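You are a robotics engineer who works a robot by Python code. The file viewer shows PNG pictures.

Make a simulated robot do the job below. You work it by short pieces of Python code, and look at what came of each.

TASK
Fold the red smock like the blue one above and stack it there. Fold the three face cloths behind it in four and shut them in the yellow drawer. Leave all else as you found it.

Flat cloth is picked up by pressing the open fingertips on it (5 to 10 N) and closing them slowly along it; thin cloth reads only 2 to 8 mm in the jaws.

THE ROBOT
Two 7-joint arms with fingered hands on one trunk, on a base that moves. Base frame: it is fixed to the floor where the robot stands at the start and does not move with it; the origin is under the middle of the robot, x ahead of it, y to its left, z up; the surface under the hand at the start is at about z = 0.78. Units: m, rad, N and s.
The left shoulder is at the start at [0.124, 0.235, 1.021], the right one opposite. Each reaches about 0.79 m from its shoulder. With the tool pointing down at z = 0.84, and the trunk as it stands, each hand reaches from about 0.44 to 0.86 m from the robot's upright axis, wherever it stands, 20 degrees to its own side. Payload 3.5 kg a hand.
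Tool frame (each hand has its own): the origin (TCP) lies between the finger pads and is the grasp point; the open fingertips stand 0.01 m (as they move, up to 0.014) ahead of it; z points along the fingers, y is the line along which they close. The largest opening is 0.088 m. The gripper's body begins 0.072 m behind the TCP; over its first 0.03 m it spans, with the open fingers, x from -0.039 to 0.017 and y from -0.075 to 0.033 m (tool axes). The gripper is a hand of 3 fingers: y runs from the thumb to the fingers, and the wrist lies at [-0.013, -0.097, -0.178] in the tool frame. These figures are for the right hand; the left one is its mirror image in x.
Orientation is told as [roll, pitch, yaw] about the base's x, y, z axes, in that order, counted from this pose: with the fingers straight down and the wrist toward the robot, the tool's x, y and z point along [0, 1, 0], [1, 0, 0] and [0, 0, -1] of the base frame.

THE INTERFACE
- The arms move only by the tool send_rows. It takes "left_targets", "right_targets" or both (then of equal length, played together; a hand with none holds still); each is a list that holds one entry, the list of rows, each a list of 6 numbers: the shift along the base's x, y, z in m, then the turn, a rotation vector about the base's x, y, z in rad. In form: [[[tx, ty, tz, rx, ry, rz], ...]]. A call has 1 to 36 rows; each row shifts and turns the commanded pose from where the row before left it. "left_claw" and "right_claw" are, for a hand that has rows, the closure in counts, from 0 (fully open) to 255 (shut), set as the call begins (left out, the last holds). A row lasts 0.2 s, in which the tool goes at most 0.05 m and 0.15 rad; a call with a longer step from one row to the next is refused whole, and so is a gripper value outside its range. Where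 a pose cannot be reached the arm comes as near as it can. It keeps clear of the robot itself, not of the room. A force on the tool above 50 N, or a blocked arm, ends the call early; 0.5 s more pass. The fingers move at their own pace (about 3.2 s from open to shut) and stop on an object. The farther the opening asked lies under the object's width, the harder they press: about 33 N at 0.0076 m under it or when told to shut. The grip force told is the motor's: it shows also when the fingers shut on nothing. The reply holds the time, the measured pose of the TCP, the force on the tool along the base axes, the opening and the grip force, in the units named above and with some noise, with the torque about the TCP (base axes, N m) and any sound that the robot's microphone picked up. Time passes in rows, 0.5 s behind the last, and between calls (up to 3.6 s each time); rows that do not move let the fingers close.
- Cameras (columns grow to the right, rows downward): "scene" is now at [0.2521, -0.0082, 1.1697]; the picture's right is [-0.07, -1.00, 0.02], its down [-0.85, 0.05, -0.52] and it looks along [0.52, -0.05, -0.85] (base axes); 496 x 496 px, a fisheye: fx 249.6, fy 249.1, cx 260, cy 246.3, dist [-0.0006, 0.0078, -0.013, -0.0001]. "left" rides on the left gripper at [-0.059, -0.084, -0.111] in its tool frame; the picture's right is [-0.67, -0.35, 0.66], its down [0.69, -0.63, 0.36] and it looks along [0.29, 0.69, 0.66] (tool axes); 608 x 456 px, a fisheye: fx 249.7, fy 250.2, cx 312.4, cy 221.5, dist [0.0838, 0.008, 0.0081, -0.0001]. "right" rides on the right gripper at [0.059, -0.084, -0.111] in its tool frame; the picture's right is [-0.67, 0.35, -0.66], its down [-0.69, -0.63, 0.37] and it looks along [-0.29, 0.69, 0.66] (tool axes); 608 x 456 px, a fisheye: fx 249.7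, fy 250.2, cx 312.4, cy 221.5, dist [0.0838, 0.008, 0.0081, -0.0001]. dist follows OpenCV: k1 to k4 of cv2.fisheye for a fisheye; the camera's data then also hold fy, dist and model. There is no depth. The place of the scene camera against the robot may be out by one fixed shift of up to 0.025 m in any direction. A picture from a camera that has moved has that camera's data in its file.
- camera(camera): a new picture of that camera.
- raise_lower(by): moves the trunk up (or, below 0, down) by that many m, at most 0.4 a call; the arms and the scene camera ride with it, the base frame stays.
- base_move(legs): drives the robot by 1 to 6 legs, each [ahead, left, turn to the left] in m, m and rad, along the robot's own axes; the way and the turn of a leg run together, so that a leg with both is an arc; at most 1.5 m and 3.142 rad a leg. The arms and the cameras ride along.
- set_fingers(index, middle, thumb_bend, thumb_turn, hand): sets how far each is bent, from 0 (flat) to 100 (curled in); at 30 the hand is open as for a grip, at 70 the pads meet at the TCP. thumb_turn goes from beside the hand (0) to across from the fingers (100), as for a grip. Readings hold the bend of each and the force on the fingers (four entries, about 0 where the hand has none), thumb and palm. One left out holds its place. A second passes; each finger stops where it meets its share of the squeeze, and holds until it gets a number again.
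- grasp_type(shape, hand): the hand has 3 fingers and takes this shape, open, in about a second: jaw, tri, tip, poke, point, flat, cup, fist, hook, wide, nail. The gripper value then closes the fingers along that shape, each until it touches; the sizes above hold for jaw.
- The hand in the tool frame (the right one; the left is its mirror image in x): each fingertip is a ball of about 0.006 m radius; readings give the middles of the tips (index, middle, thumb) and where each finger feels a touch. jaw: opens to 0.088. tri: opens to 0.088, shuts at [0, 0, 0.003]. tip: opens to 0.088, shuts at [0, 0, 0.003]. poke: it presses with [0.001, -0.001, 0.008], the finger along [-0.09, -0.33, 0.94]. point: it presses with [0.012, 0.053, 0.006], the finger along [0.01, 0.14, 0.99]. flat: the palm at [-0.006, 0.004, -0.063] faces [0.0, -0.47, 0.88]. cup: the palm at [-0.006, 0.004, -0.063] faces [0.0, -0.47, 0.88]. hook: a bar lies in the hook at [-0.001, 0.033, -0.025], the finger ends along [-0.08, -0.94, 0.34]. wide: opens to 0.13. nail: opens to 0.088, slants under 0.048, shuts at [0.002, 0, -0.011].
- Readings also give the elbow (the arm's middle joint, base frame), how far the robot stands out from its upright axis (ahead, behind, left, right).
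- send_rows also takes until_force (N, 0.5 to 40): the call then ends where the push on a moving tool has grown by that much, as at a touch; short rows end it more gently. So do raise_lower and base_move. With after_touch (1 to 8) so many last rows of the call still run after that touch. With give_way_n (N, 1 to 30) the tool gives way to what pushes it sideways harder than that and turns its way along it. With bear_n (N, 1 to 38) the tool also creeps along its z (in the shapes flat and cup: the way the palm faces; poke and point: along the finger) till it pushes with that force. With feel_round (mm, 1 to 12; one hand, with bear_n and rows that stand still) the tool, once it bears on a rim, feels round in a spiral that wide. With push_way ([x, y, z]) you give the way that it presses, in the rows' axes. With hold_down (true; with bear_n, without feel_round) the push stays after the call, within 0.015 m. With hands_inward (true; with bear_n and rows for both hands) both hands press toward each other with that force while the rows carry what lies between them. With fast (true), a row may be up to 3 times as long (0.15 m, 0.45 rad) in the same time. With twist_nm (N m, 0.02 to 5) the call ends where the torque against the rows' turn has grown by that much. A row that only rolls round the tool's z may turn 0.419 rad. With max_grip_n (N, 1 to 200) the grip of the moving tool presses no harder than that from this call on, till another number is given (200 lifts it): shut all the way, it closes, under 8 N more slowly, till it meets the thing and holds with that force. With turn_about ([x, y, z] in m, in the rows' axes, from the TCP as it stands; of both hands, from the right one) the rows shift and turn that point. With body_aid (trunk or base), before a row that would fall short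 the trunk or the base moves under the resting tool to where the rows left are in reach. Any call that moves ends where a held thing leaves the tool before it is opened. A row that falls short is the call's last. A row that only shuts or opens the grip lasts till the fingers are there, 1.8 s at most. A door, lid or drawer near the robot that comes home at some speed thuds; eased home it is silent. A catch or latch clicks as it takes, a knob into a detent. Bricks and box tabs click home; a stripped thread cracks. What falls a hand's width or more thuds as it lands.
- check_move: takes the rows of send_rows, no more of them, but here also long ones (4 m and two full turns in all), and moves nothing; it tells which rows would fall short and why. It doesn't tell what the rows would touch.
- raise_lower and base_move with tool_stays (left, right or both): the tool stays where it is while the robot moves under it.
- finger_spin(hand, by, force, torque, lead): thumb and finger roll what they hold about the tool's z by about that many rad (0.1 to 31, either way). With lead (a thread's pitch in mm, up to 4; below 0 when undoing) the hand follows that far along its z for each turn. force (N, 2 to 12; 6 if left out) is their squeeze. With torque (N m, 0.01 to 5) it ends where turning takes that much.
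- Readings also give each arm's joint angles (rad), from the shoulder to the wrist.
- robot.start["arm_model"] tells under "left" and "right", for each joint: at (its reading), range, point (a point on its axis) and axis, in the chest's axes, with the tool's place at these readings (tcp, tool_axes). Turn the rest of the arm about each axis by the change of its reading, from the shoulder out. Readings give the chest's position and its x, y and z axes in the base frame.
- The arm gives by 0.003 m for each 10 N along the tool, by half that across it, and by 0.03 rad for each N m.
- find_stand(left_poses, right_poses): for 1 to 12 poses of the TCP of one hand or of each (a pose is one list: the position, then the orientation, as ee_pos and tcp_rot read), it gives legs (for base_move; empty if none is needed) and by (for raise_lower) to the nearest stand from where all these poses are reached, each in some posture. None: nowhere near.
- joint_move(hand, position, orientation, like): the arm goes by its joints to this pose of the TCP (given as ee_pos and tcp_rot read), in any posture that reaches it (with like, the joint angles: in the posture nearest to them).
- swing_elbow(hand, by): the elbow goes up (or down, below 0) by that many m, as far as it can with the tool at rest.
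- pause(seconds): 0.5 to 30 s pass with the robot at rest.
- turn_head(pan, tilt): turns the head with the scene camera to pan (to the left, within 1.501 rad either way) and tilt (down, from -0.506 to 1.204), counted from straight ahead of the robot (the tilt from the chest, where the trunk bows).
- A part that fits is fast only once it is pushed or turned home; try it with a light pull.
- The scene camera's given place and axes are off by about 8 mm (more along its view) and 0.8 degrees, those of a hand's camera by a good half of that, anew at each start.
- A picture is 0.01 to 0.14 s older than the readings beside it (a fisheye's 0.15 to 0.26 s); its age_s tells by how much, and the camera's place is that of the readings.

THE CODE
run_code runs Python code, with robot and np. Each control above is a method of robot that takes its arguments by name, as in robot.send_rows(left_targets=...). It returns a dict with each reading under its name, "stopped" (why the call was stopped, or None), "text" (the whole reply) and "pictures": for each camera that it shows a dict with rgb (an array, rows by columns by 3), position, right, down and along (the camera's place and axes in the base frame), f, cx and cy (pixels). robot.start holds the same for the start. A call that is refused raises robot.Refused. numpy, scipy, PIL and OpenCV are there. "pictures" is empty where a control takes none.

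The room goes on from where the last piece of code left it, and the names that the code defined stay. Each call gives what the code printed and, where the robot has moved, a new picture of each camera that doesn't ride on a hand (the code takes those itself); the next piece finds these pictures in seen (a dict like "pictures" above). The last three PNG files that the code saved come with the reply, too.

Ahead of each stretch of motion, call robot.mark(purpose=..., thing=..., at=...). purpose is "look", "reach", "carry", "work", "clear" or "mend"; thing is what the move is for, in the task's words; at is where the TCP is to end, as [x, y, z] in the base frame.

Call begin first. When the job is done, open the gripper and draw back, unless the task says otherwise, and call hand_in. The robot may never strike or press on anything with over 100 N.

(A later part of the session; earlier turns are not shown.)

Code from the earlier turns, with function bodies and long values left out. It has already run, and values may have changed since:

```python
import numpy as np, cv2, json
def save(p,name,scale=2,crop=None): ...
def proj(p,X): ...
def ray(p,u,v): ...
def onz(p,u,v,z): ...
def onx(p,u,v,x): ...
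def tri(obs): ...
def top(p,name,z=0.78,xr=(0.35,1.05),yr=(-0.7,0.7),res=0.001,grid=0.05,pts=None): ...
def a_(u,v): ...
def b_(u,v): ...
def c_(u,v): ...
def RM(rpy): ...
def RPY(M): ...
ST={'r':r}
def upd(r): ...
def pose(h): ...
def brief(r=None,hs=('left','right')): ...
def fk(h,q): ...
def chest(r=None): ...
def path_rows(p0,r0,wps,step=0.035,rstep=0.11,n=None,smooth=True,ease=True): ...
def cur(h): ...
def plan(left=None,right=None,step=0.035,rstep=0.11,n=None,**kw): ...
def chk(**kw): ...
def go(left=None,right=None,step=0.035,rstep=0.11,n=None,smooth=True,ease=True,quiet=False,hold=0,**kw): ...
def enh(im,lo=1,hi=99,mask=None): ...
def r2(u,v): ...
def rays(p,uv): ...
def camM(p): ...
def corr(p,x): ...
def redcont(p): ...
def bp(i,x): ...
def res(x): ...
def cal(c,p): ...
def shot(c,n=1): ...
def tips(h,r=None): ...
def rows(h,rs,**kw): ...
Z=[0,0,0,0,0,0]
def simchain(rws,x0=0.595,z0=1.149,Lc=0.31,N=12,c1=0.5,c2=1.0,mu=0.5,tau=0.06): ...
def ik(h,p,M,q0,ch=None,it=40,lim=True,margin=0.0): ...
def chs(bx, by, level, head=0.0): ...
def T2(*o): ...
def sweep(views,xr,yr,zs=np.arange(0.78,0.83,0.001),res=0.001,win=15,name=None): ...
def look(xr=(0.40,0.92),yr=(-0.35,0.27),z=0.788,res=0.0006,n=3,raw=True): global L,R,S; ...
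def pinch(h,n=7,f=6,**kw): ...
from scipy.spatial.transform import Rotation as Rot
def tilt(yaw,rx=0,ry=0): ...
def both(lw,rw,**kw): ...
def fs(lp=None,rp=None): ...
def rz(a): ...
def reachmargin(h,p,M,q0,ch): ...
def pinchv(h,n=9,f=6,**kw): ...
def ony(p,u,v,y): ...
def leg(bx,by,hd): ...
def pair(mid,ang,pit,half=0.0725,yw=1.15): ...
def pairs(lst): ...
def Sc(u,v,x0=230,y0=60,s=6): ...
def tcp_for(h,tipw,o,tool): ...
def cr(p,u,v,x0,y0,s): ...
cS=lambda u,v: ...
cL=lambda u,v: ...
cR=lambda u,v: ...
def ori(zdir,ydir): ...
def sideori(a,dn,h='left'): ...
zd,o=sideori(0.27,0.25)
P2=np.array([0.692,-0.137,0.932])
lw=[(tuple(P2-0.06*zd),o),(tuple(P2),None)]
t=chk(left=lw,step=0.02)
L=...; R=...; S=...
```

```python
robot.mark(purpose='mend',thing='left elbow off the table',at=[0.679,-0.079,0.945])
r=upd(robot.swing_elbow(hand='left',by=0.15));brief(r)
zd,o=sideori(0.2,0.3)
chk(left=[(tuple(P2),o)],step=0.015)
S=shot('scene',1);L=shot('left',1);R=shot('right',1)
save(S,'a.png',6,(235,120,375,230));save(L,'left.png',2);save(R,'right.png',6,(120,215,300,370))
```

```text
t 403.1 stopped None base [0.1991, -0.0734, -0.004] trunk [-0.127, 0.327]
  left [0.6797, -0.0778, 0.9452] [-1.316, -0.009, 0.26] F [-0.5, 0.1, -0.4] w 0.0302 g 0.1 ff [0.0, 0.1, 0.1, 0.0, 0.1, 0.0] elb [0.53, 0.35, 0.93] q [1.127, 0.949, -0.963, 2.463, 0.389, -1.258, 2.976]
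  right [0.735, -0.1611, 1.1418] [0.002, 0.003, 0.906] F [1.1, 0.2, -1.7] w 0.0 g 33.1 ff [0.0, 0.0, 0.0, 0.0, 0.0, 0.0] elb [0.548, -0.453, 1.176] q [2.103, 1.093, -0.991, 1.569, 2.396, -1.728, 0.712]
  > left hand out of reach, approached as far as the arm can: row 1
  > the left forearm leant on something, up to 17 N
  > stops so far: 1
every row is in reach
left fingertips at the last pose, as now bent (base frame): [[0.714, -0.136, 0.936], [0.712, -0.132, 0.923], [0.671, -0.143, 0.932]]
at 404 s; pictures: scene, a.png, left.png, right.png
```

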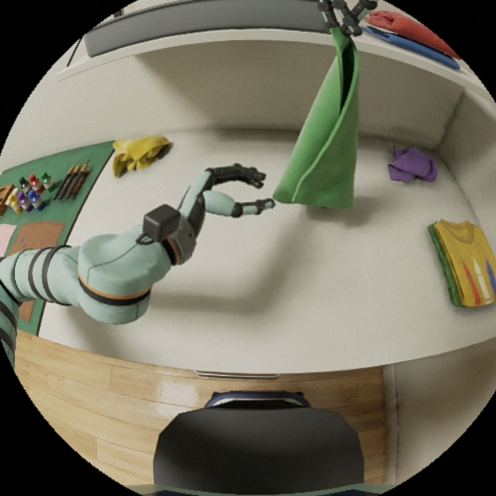

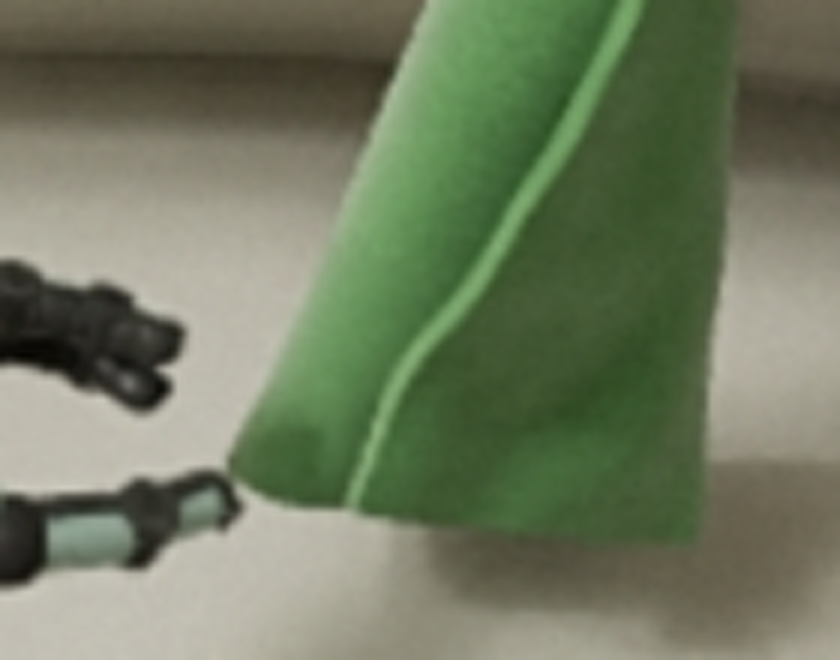

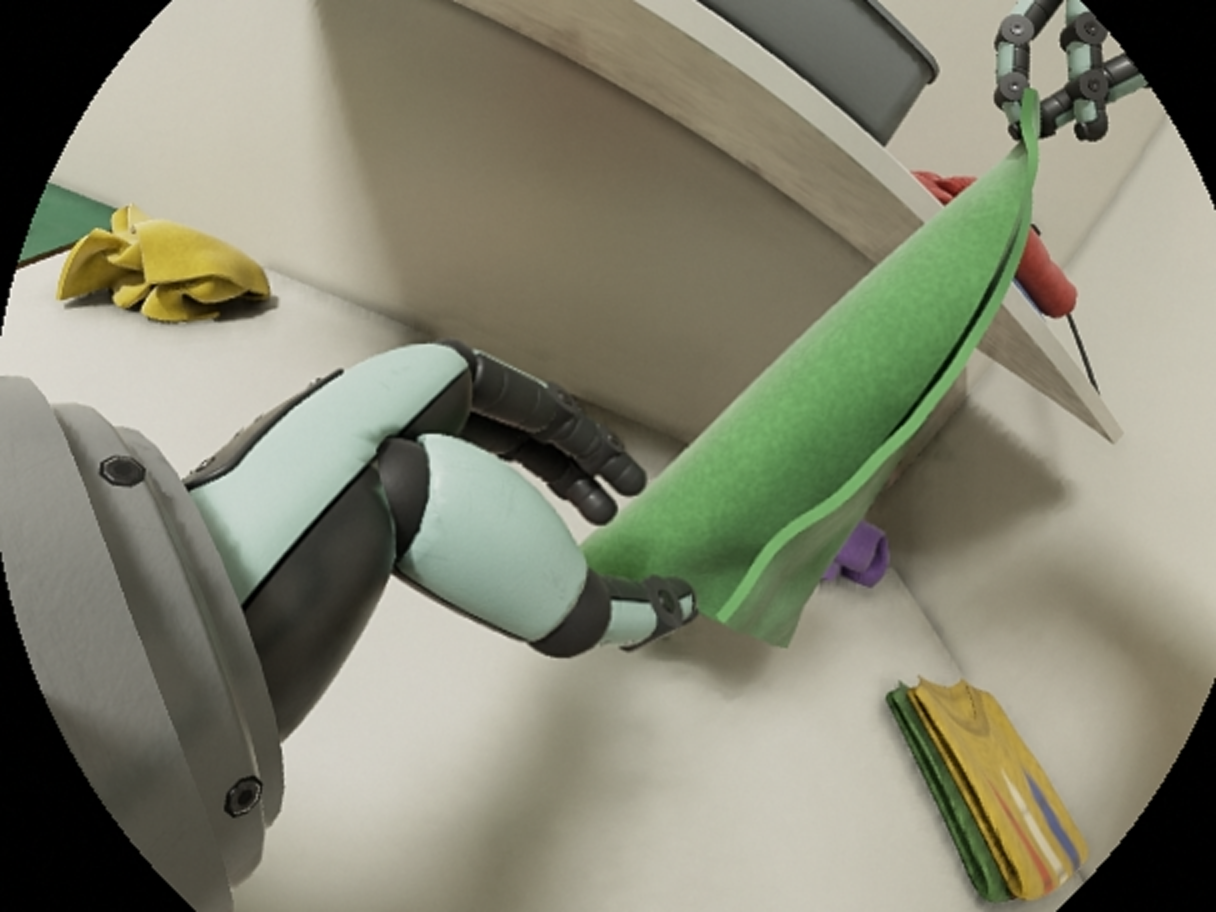

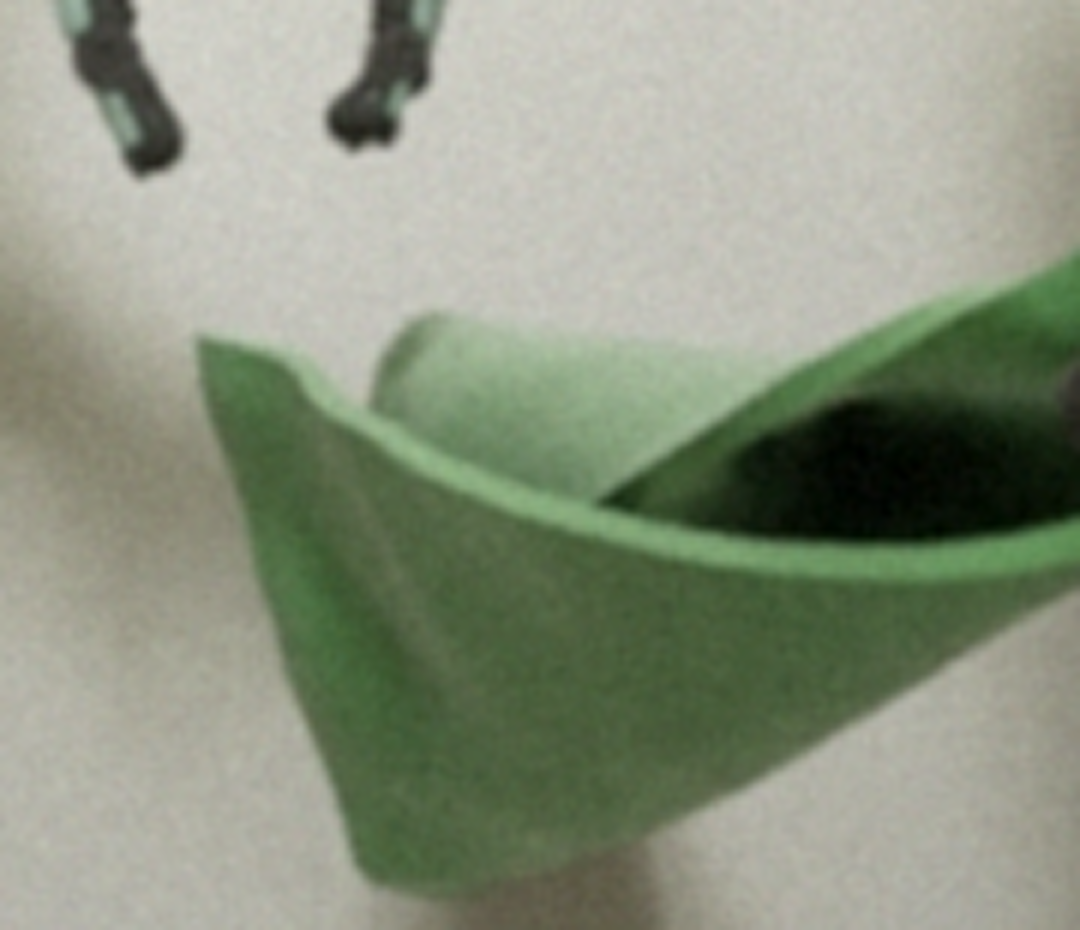

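```python
def simpath(h,w,q0=None,step=0.02,margin=0.03,show=True):
    q=np.array(q0 if q0 is not None else ST['r'][h+'_joint angles']);p,M=cur(h);p=np.array(p)
    out=[]
    for row in path_rows(p,M,w,step,0.11):
        p=p+np.array(row[:3]);M=Rot.from_rotvec(row[3:]).as_matrix()@M
        q,e,pts=ik(h,p,M,q,margin=margin);out.append(np.r_[pts[3],e,q])
    out=np.array(out)
    if show: print(h,'elbow zmin %.3f ymin %.3f ymax %.3f end'%(out[:,2].min(),out[:,1].min(),out[:,1].max()),out[-1,:3].round(3),'err %.4f'%out[:,3].max(),'q',out[-1,4:].round(2))
    return out
for a,dn in ((0.27,0.25),(0.2,0.3),(0.1,0.45),(0.0,0.45),(0.0,0.6),(-0.15,0.45)):
    zd,o=sideori(a,dn);print(a,dn,end=' ');simpath('left',[(tuple(P2),o)],margin=0.25)
print(T2((S,(352+235*6),(508+120*6),6),(L,717,615,2),(R,197+120*6,335+215*6,6)))
```

```text
0.27 0.25 Traceback (most recent call last):
  File "code131", line 11, in <module>
    zd,o=sideori(a,dn);print(a,dn,end=' ');simpath('left',[(tuple(P2),o)],margin=0.25)
                                           ~~~~~~~^^^^^^^^^^^^^^^^^^^^^^^^^^^^^^^^^^^^
  File "code131", line 6, in simpath
    q,e,pts=ik(h,p,M,q,margin=margin);out.append(np.r_[pts[3],e,q])
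            ~~^^^^^^^^^^^^^^^^^^^^^^^
  File "code20", line 6, in ik
    t,Mc,pts,ax=fk(h,q);e=np.r_[pt-t,0.3*Rot.from_matrix(Mt@Mc.T).as_rotvec()]
                                         ~~~~~~~~~~~~~~~^^^^^^^^^
ValueError: Expected `matrix` to have shape (3, 3) or (N, 3, 3), got (3,)
at 404 s; pictures: none, as the robot has not moved
```

```python
def simpath(h,w,q0=None,step=0.02,margin=0.03,show=True):
    q=np.array(q0 if q0 is not None else ST['r'][h+'_joint angles']);p,r0=cur(h);p=np.array(p);M=RM(r0)
    out=[]
    for row in path_rows(p,r0,w,step,0.11):
        p=p+np.array(row[:3]);M=Rot.from_rotvec(row[3:]).as_matrix()@M
        q,e,pts=ik(h,p,M,q,margin=margin);out.append(np.r_[pts[3],e,q])
    out=np.array(out)
    if show: print(h,'elbow zmin %.3f ymin %.3f ymax %.3f end'%(out[:,2].min(),out[:,1].min(),out[:,1].max()),out[-1,:3].round(3),'err %.4f'%out[:,3].max(),'q',out[-1,4:].round(2))
    return out
for a,dn in ((0.27,0.25),(0.2,0.3),(0.1,0.45),(0.0,0.45),(0.0,0.6),(-0.15,0.45)):
    zd,o=sideori(a,dn)
    for m in (0.03,0.3):
        print(a,dn,m,end=' ');simpath('left',[(tuple(P2),o)],margin=m)
print(T2((S,(352+235*6),(508+120*6),6),(L,717,615,2),(R,197+120*6,335+215*6,6)))
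```

```text
0.27 0.25 0.03 left elbow zmin 0.901 ymin 0.287 ymax 0.340 end [0.557 0.287 0.901] err 0.0003 q [ 1.18  0.71 -1.03  2.29  0.34 -1.34  2.97]
0.27 0.25 0.3 left elbow zmin 0.850 ymin 0.262 ymax 0.315 end [0.533 0.262 0.85 ] err 0.0515 q [ 1.02  0.56 -0.86  2.21  0.34 -1.26  2.7 ]
0.2 0.3 0.03 left elbow zmin 0.923 ymin 0.297 ymax 0.341 end [0.563 0.297 0.923] err 0.0002 q [ 1.24  0.77 -1.05  2.28  0.42 -1.24  2.91]
0.2 0.3 0.3 left elbow zmin 0.883 ymin 0.281 ymax 0.318 end [0.549 0.281 0.883] err 0.0511 q [ 1.12  0.66 -0.91  2.21  0.44 -1.2   2.7 ]
0.1 0.45 0.03 left elbow zmin 0.933 ymin 0.304 ymax 0.343 end [0.576 0.304 0.968] err 0.0002 q [ 1.38  0.84 -1.09  2.26  0.64 -1.17  2.76]
0.1 0.45 0.3 left elbow zmin 0.900 ymin 0.299 ymax 0.321 end [0.576 0.299 0.96 ] err 0.0508 q [ 1.36  0.82 -1.06  2.21  0.65 -1.14  2.7 ]
0.0 0.45 0.03 left elbow zmin 0.935 ymin 0.315 ymax 0.345 end [0.574 0.315 0.984] err 0.0000 q [ 1.42  0.9  -1.13  2.22  0.64 -0.96  2.66]
0.0 0.45 0.3 left elbow zmin 0.764 ymin 0.106 ymax 0.325 end [0.442 0.106 0.768] err 0.0498 q [ 0.72 -0.1  -0.22  2.19  0.92 -1.71  1.6 ]
0.0 0.6 0.03 left elbow zmin 0.938 ymin 0.304 ymax 0.344 end [0.585 0.304 1.01 ] err 0.0000 q [ 1.52  0.89 -1.16  2.21  0.84 -1.09  2.58]
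0.0 0.6 0.3 left elbow zmin 0.768 ymin 0.100 ymax 0.324 end [0.463 0.1   0.781] err 0.0504 q [ 0.81 -0.1  -0.23  2.18  0.95 -1.92  1.69]
-0.15 0.45 0.03 left elbow zmin 0.936 ymin 0.324 ymax 0.348 end [0.573 0.324 1.011] err 0.0000 q [ 1.5   0.97 -1.22  2.15  0.67 -0.66  2.49]
-0.15 0.45 0.3 left elbow zmin 0.759 ymin 0.110 ymax 0.335 end [0.457 0.114 0.774] err 0.0500 q [ 0.77 -0.07 -0.15  2.11  1.14 -1.73  1.5 ]
(array([ 0.6763, -0.1245,  0.9265]), array([0.0024, 0.0023, 0.0014]))
at 404 s; pictures: none, as the robot has not moved
```

```python
zd,o=sideori(0.08,0.45)
P2=np.array([0.689,-0.140,0.930])
lw=[(tuple(P2-0.035*zd+[-0.004,0,-0.003]),o),(tuple(P2),None)]
simpath('left',lw)
robot.mark(purpose='reach',thing='green face cloth, second corner',at=list(P2))
go(left=lw,step=0.015)
S=shot('scene',1);L=shot('left',1);R=shot('right',1)
save(S,'a.png',6,(235,120,375,230));save(L,'left.png',5,(250,170,450,350));save(R,'right.png',6,(120,215,300,370))
```

```text
left elbow zmin 0.938 ymin 0.303 ymax 0.347 end [0.576 0.303 0.968] err 0.0003 q [ 1.38  0.84 -1.1   2.25  0.63 -1.14  2.75]
t 405.7 stopped None base [0.1991, -0.0734, -0.004] trunk [-0.127, 0.327]
  left [0.6888, -0.1394, 0.9304] [-1.119, -0.002, 0.079] F [-0.7, 1.0, -0.9] w 0.0302 g 0.0 ff [0.1, 0.0, 0.1, 0.0, 0.0, 0.0] elb [0.568, 0.299, 0.941] q [1.283, 0.792, -0.99, 2.269, 0.675, -1.203, 2.648]
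  > left joints allow a turn about the tool's z of: [5.76, -0.524]
  > stops so far: 1
at 406 s; pictures: scene, a.png, left.png, right.png
```

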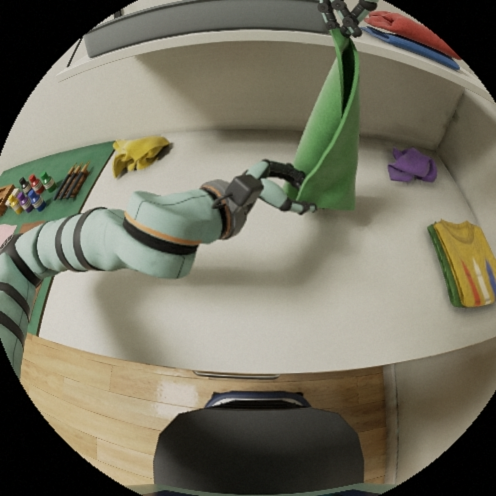

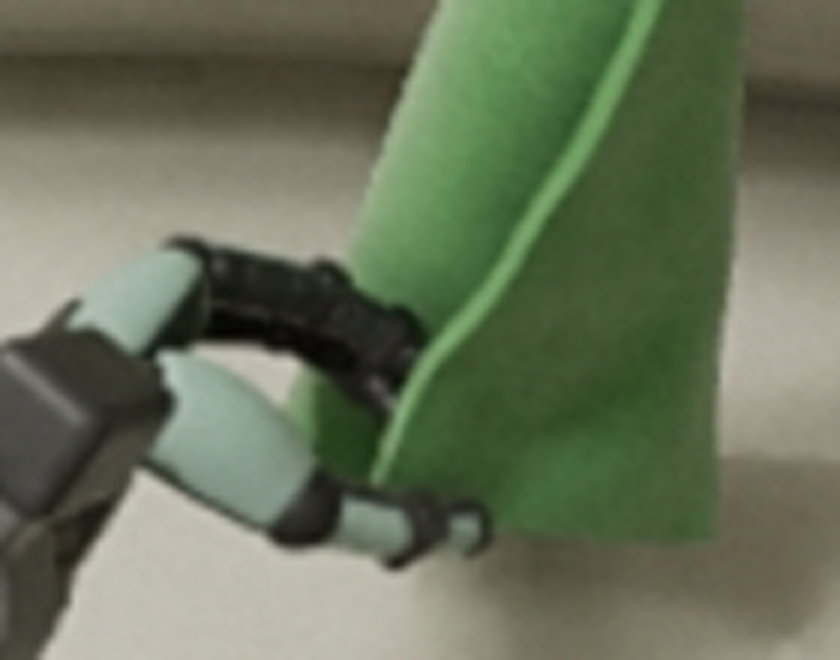

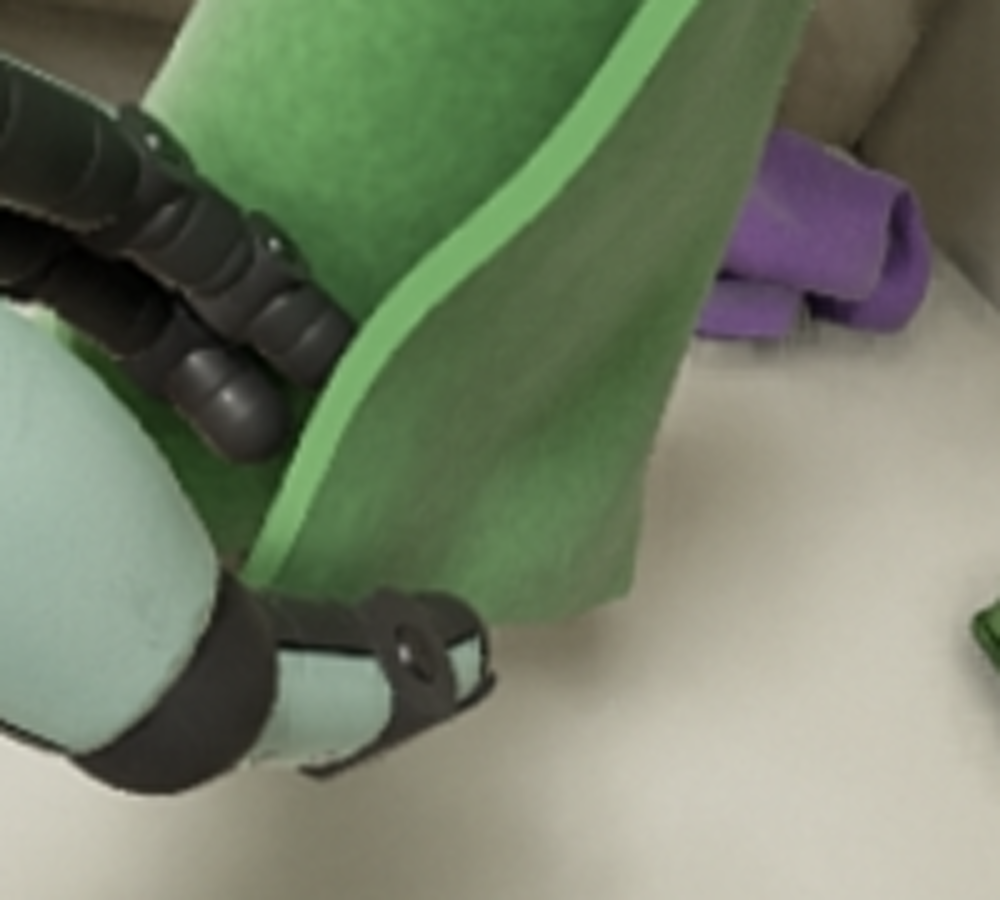

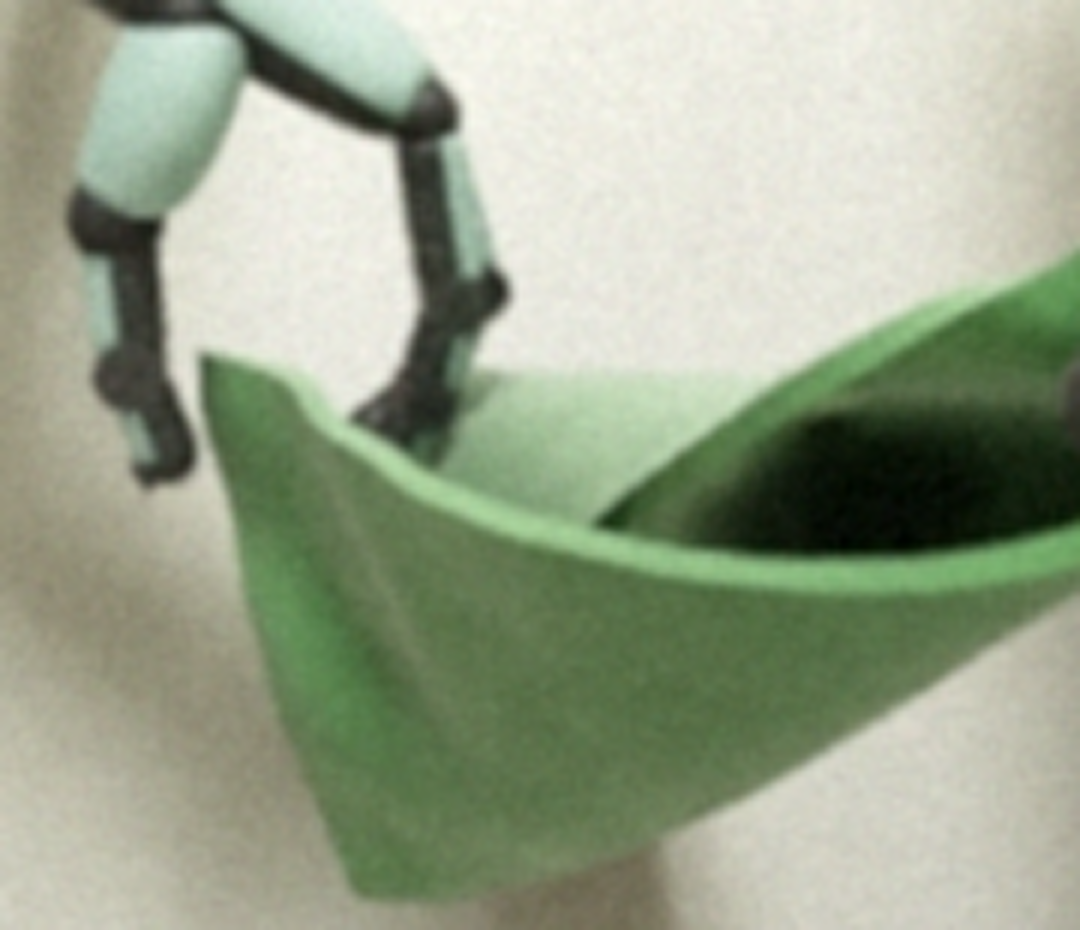

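```python
rows('left',[Z]*4,left_claw=255,max_grip_n=15)
lw=[((0.695,-0.08,0.965),ori((0.05,-0.8,-0.6),(1,0,0))),((0.705,-0.01,1.02),ori((0.03,-0.55,-0.83),(1,-0.1,0))),((0.72,0.03,1.075),ori((0.0,-0.3,-0.95),(1,-0.2,0)))]
rw=[((0.73,-0.17,1.13),(0,0,1.0)),((0.725,-0.18,1.10),(0,0,1.2)),((0.72,-0.185,1.075),(0,0,1.35))]
t=chk(left=lw,right=rw,step=0.02);simpath('left',lw);simpath('right',rw)
if 'every row is in reach' in t:
    robot.mark(purpose='work',thing='green face cloth, spread it',at=[0.72,0.03,1.075])
    go(left=lw,right=rw,step=0.02,hold=3)
    S=shot('scene',1);L=shot('left',1);R=shot('right',1)
    save(S,'a.png',2);save(L,'left.png',2);save(R,'right.png',2)
```

```text
t 409.1 stopped None base [0.1991, -0.0734, -0.004] trunk [-0.127, 0.327]
  left [0.6888, -0.1393, 0.9304] [-1.119, -0.002, 0.08] F [-0.7, 0.9, -0.9] w 0.0 g 14.5 ff [0.0, 0.1, 0.0, 0.0, 0.0, 0.0] elb [0.568, 0.299, 0.941] q [1.283, 0.792, -0.99, 2.269, 0.675, -1.203, 2.648]
  > left_mean force: [-0.73, 0.95, -0.9]
  > right_mean force: [1.55, -1.13, -1.98]
  > left joints allow a turn about the tool's z of: [5.76, -0.524]
  > stops so far: 1
every row is in reach
left fingertips at the last pose, as now bent (base frame): [[0.722, 0.023, 1.073], [0.725, 0.038, 1.068], [0.713, 0.031, 1.071]]
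right fingertips at the last pose, as now bent (base frame): [[0.714, -0.196, 1.079], [0.73, -0.179, 1.07], [0.726, -0.183, 1.075]]
left elbow zmin 0.952 ymin 0.309 ymax 0.375 end [0.521 0.365 1.148] err 0.0000 q [ 1.95  1.29 -1.02  2.01  1.97 -1.5   1.63]
right elbow zmin 1.117 ymin -0.480 ymax -0.459 end [ 0.553 -0.48   1.117] err 0.0002 q [ 1.82  1.13 -0.85  1.63  2.54 -1.71  0.22]
t 412.6 stopped None base [0.1991, -0.0734, -0.004] trunk [-0.127, 0.327]
  left [0.7201, 0.0301, 1.0755] [-0.299, -0.051, -0.183] F [0.3, -4.8, -2.6] w 0.0 g 15.4 ff [0.0, 0.0, 0.0, 0.0, 0.0, 0.0] elb [0.521, 0.365, 1.148] q [1.943, 1.292, -0.997, 2.019, 1.991, -1.531, 1.639]
  right [0.7194, -0.1844, 1.0754] [0.0, 0.0, 1.354] F [1.2, 3.1, 0.7] w 0.0 g 32.7 ff [0.0, 0.0, 0.0, 0.0, 0.1, 0.1] elb [0.551, -0.481, 1.119] q [1.827, 1.133, -0.841, 1.649, 2.545, -1.719, 0.23]
  > left_mean force: [0.11, -4.67, -2.47]
  > right_mean force: [1.16, 3.18, 0.6]
  > left joints allow a turn about the tool's z of: [1.745, -1.571]
  > right joints allow a turn about the tool's z of: [2.618, -0.524]
  > stops so far: 1
at 413 s; pictures: scene, a.png, left.png, right.png
```

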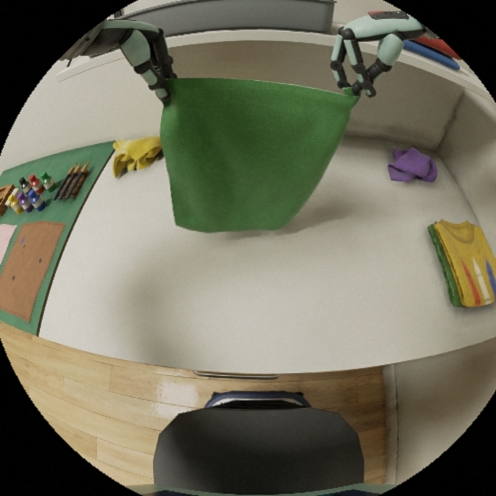

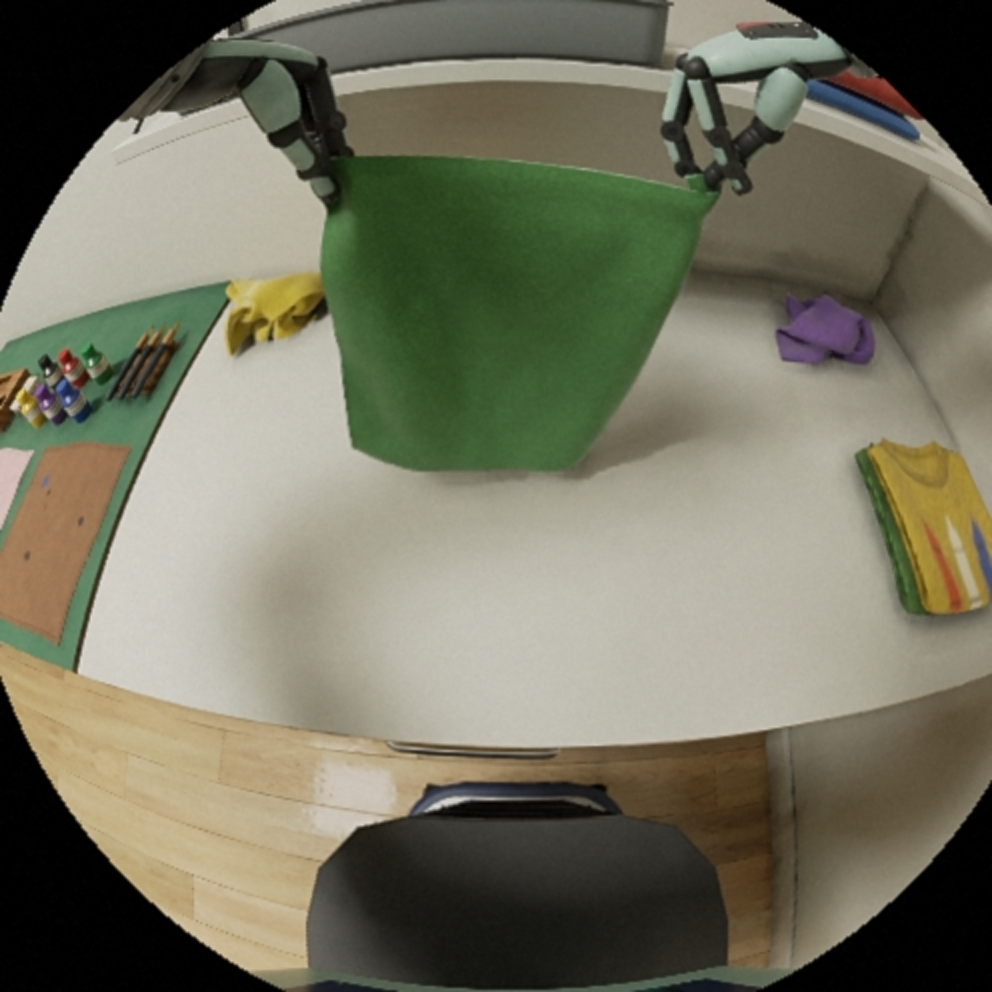

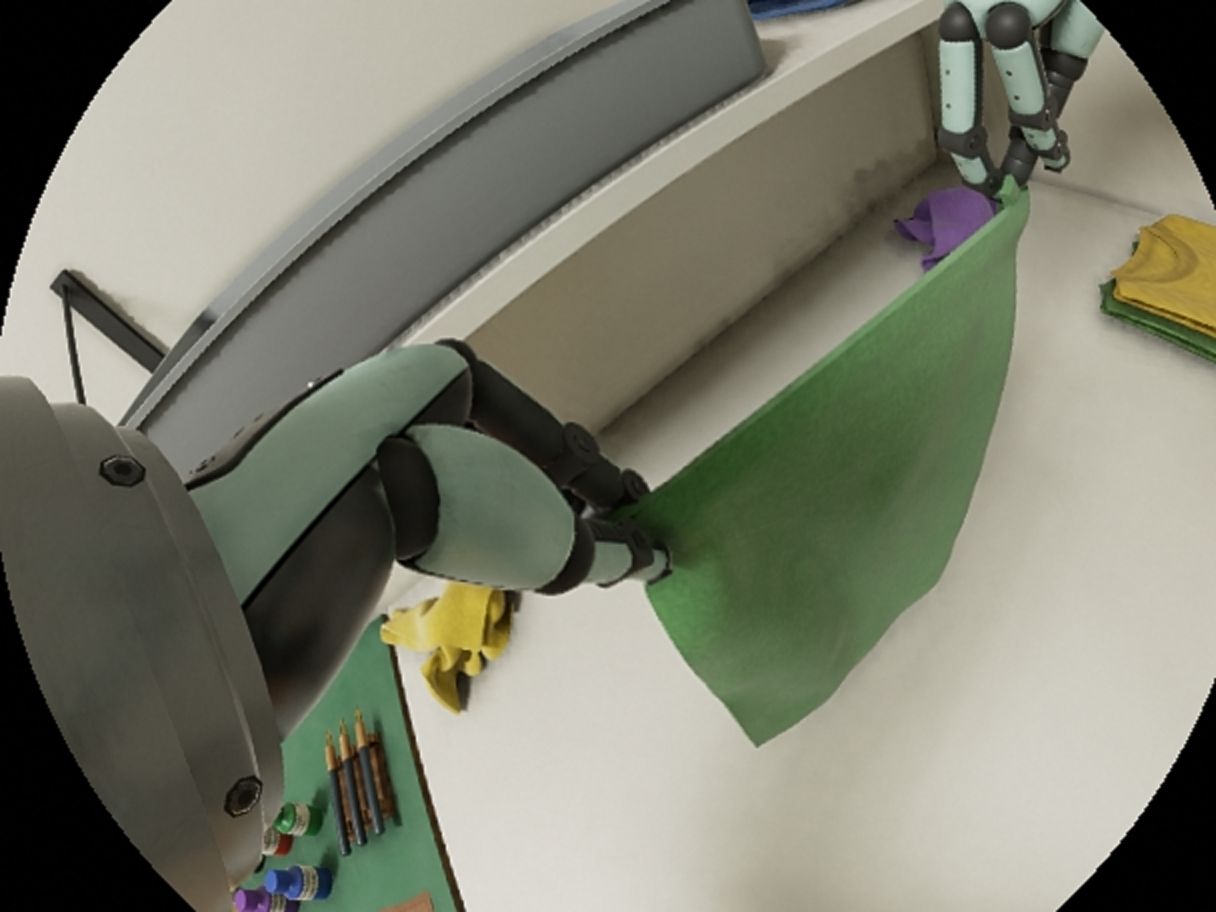

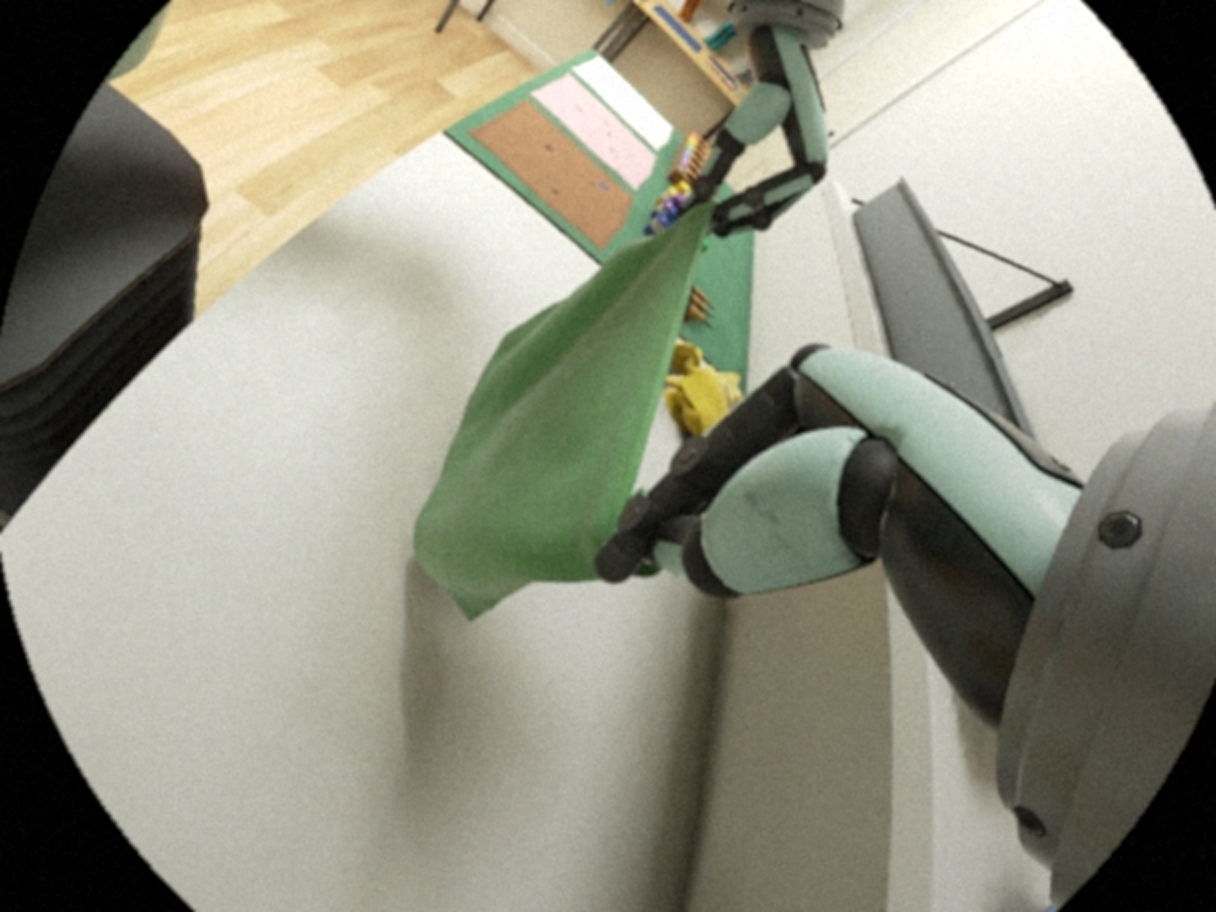

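```python
print('BL',T2((S,353,447,2),(L,757,746,2)),'TL',T2((S,345,158,2),(R,712,203,2)),'TR',T2((S,712,205,2),(L,1022,195,2)))
print('BR',onz(R,470/2,618/2,0.83))
oL=ori((0.0,-0.25,-0.97),(1,-0.3,0))
lw=[((0.745,0.13,1.07),oL),((0.762,0.226,1.055),None),((0.755,0.226,1.025),None),((0.70,0.226,0.96),None),((0.638,0.226,0.893),None)]
rw=[((0.745,-0.08,1.07),(0,0,1.45)),((0.762,0.018,1.06),(0,0,1.55)),((0.755,0.018,1.03),None),((0.70,0.018,0.965),None),((0.638,0.018,0.898),None)]
lw2=[((0.68,0.226,0.885),None),((0.73,0.226,0.85),tilt(-0.3,-0.1,0.15)),((0.755,0.226,0.805),tilt(-0.3,-0.05,0.3))]
rw2=[((0.68,0.018,0.89),None),((0.73,0.018,0.85),tilt(1.55,0,0.15)),((0.755,0.018,0.805),tilt(1.55,0,0.3))]
t=chk(left=lw+lw2,right=rw+rw2);simpath('left',lw+lw2);simpath('right',rw+rw2);
```

```text
BL (array([0.6986, 0.0623, 0.8555]), array([0.002, 0.002])) TL (array([0.7211, 0.0158, 1.0943]), array([0.0014, 0.0014])) TR (array([ 0.7239, -0.1951,  1.0653]), array([0.0019, 0.0019]))
BR [ 0.78097584 -0.16321759  0.83      ]
every row is in reach
left fingertips at the last pose, as now bent (base frame): [[0.755, 0.219, 0.801], [0.759, 0.235, 0.799], [0.749, 0.229, 0.802]]
right fingertips at the last pose, as now bent (base frame): [[0.753, 0.006, 0.809], [0.762, 0.027, 0.797], [0.761, 0.022, 0.804]]
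left elbow zmin 1.043 ymin 0.371 ymax 0.453 end [0.478 0.421 1.043] err 0.0003 q [ 1.3   1.41 -1.1   1.74  1.89 -1.2   0.72]
right elbow zmin 0.974 ymin -0.470 ymax -0.277 end [ 0.609 -0.277  0.974] err 0.0001 q [ 1.59  0.3  -1.02  0.89  2.28 -1.52 -0.24]
at 417 s; pictures: scene
```

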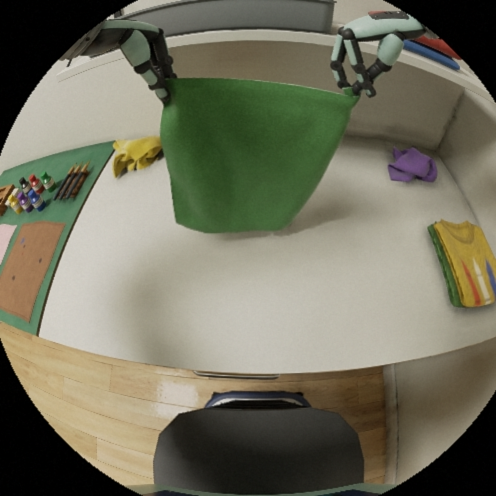

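```python
lw=[((0.745,0.13,1.055),oL),((0.764,0.226,1.035),None),((0.757,0.226,1.003),None),((0.70,0.226,0.94),None),((0.638,0.226,0.88),None)]
rw=[((0.745,-0.078,1.075),(0,0,1.45)),((0.764,0.018,1.055),(0,0,1.55)),((0.757,0.018,1.023),None),((0.70,0.018,0.96),None),((0.638,0.018,0.90),None)]
t=chk(left=lw,right=rw,step=0.022)
if 'every row is in reach' in t:
    robot.mark(purpose='work',thing='green face cloth, first fold',at=[0.638,0.226,0.88])
    go(left=lw,right=rw,step=0.022)
    look((0.5,0.95),(-0.12,0.36),0.784,0.0006,2,True)
```

```text
every row is in reach
left fingertips at the last pose, as now bent (base frame): [[0.639, 0.218, 0.877], [0.643, 0.234, 0.873], [0.632, 0.228, 0.875]]
right fingertips at the last pose, as now bent (base frame): [[0.635, 0.006, 0.903], [0.647, 0.026, 0.894], [0.644, 0.022, 0.9]]
t 422.7 stopped None base [0.1991, -0.0734, -0.004] trunk [-0.127, 0.327]
  left [0.6375, 0.2268, 0.8792] [-0.246, -0.072, -0.271] F [0.8, 1.2, -0.8] w 0.0 g 14.7 ff [0.1, 0.1, 0.0, 0.0, 0.0, 0.1] elb [0.317, 0.442, 1.16] q [1.082, 2.1, -1.028, 2.388, 1.721, -0.445, 0.684]
  right [0.6383, 0.0186, 0.8998] [0.0, 0.0, 1.546] F [1.0, 0.2, 0.8] w 0.0 g 32.9 ff [0.0, 0.1, 0.1, 0.0, 0.0, 0.0] elb [0.614, -0.361, 1.03] q [1.691, 0.63, -1.072, 1.855, 1.902, -1.302, 0.382]
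  > left joints allow a turn about the tool's z of: [0.0, 0.0]
  > right joints allow a turn about the tool's z of: [2.269, -1.396]
  > stops so far: 1
at 423 s; pictures: scene, a.png, left.png, right.png
```

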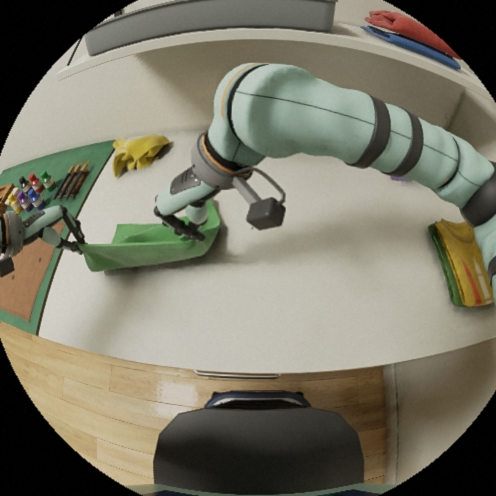

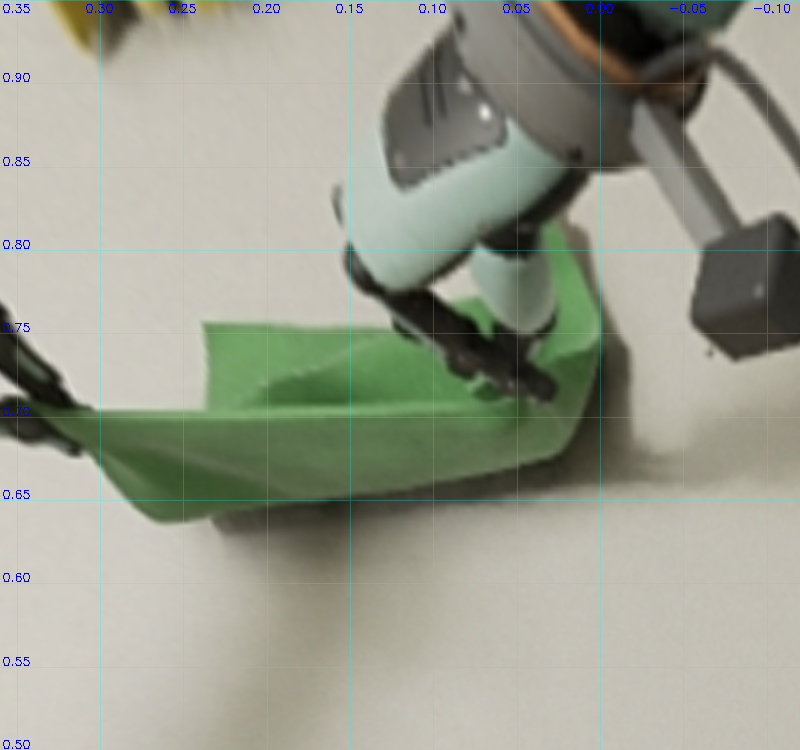

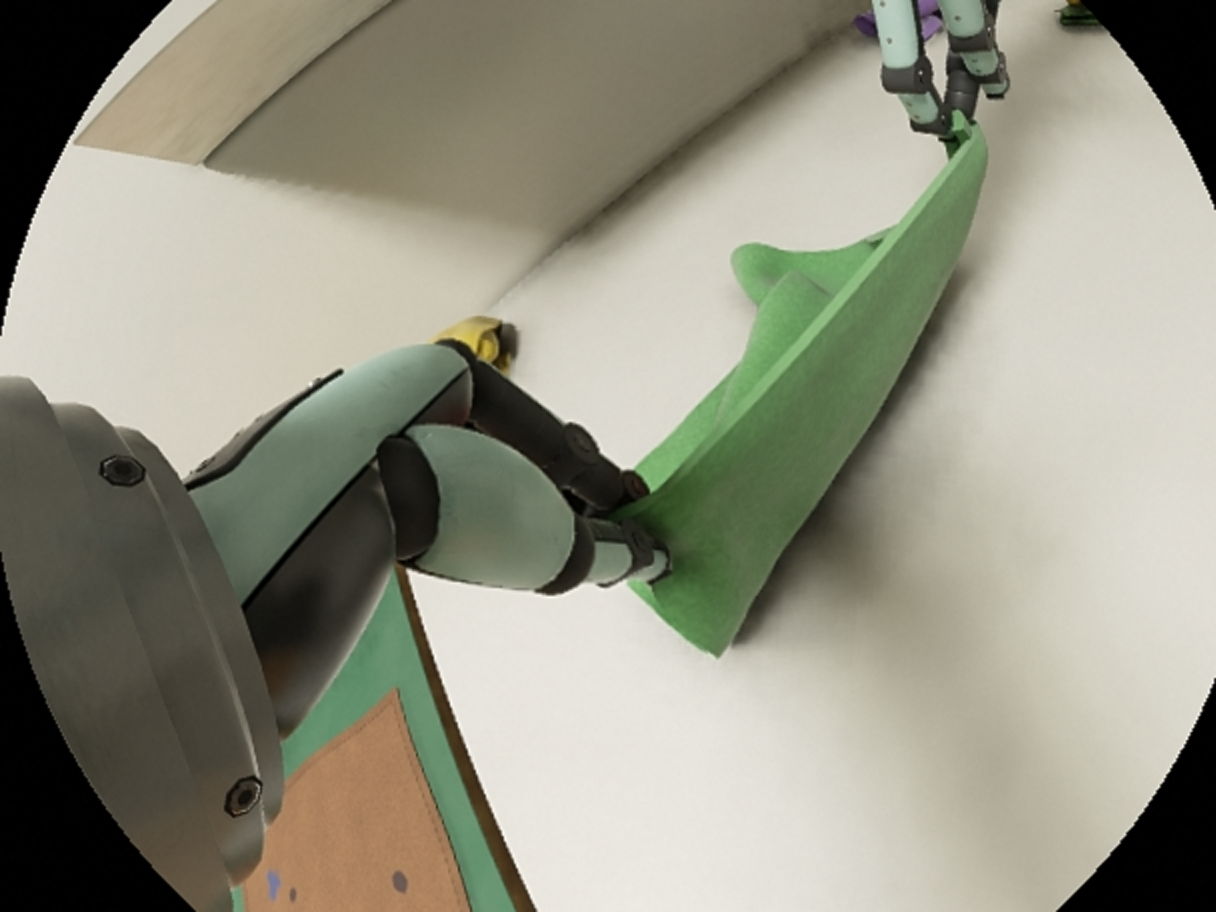

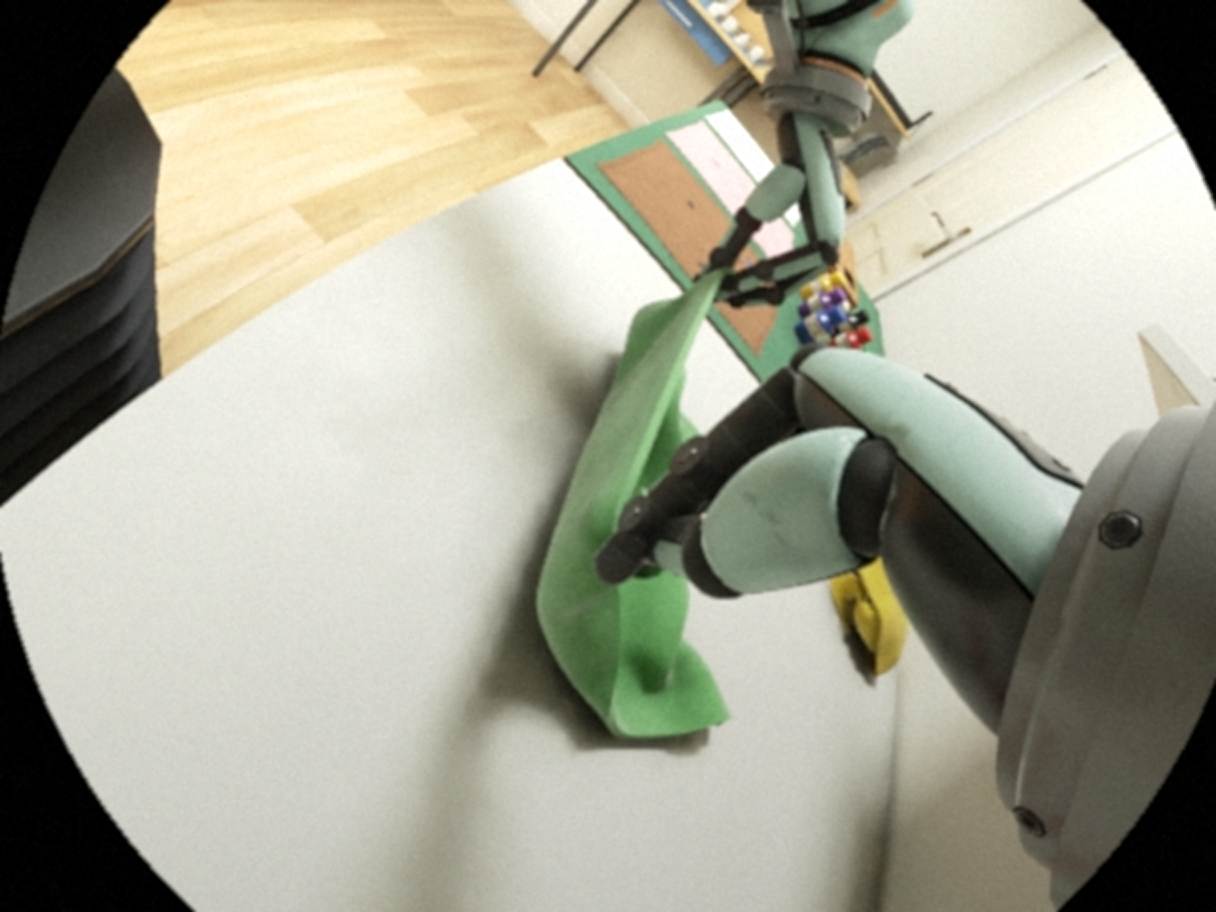

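```python
robot.mark(purpose='work',thing='green face cloth, lay it flat',at=[0.515,0.228,0.80])
r=upd(robot.base_move(legs=[leg(0.07,0.0,0.0)],tool_stays='both'));brief(r)
lw=[((0.58,0.228,0.845),None),((0.515,0.228,0.803),tilt(-0.4,-0.1,-0.1))]
rw=[((0.575,0.018,0.86),None),((0.505,0.018,0.803),tilt(1.45,0,-0.1))]
t=chk(left=lw,right=rw,step=0.02);simpath('left',lw);simpath('right',rw);
if 'every row is in reach' in t:
    go(left=lw,right=rw,step=0.02)
    look((0.45,0.9),(-0.12,0.36),0.784,0.0006,2,True)
```

```text
t 426.4 stopped None base [0.0712, 0.0041, 0.0] trunk [-0.127, 0.328]
  left [0.6392, 0.2278, 0.8791] [-0.246, -0.071, -0.265] F [-1.2, -0.6, -0.2] w 0.0 g 15.4 ff [0.0, 0.1, 0.0, 0.1, 0.0, 0.1] elb [0.333, 0.504, 1.063] q [1.328, 1.489, -1.011, 2.011, 1.583, -0.922, 1.026]
  right [0.6403, 0.0198, 0.8988] [0.0, 0.002, 1.548] F [0.4, 0.2, 0.1] w 0.0 g 33.3 ff [0.0, 0.0, 0.1, 0.0, 0.1, 0.0] elb [0.482, -0.306, 1.021] q [1.628, 0.684, -0.97, 1.428, 2.155, -1.454, -0.099]
  > stops so far: 1
every row is in reach
left fingertips at the last pose, as now bent (base frame): [[0.515, 0.22, 0.8], [0.521, 0.235, 0.799], [0.51, 0.23, 0.798]]
right fingertips at the last pose, as now bent (base frame): [[0.499, 0.005, 0.808], [0.515, 0.025, 0.799], [0.511, 0.021, 0.805]]
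left elbow zmin 1.059 ymin 0.507 ymax 0.530 end [0.277 0.53  1.059] err 0.0003 q [ 0.99  1.65 -1.03  2.48  0.87 -0.87  1.4 ]
right elbow zmin 0.958 ymin -0.363 ymax -0.309 end [ 0.448 -0.363  0.958] err 0.0002 q [ 1.36  0.81 -1.1   2.11  1.5  -1.2   0.41]
t 428.8 stopped None base [0.0713, 0.004, 0.0] trunk [-0.127, 0.328]
  left [0.515, 0.2275, 0.8034] [-0.049, -0.131, -0.398] F [0.9, -0.6, -0.8] w 0.0 g 15.0 ff [0.1, 0.0, 0.1, 0.0, 0.1, 0.0] elb [0.274, 0.529, 1.06] q [0.974, 1.655, -1.002, 2.492, 0.871, -0.883, 1.407]
  right [0.504, 0.0183, 0.8035] [-0.094, -0.01, 1.452] F [2.4, 1.1, 1.0] w 0.0 g 32.8 ff [0.0, 0.0, 0.0, 0.0, 0.0, 0.0] elb [0.448, -0.364, 0.959] q [1.361, 0.813, -1.093, 2.121, 1.503, -1.213, 0.426]
  > left joints allow a turn about the tool's z of: [0.349, -0.175]
  > right joints allow a turn about the tool's z of: [1.571, -4.538]
  > stops so far: 1
at 429 s; pictures: scene, a.png, left.png, right.png
```

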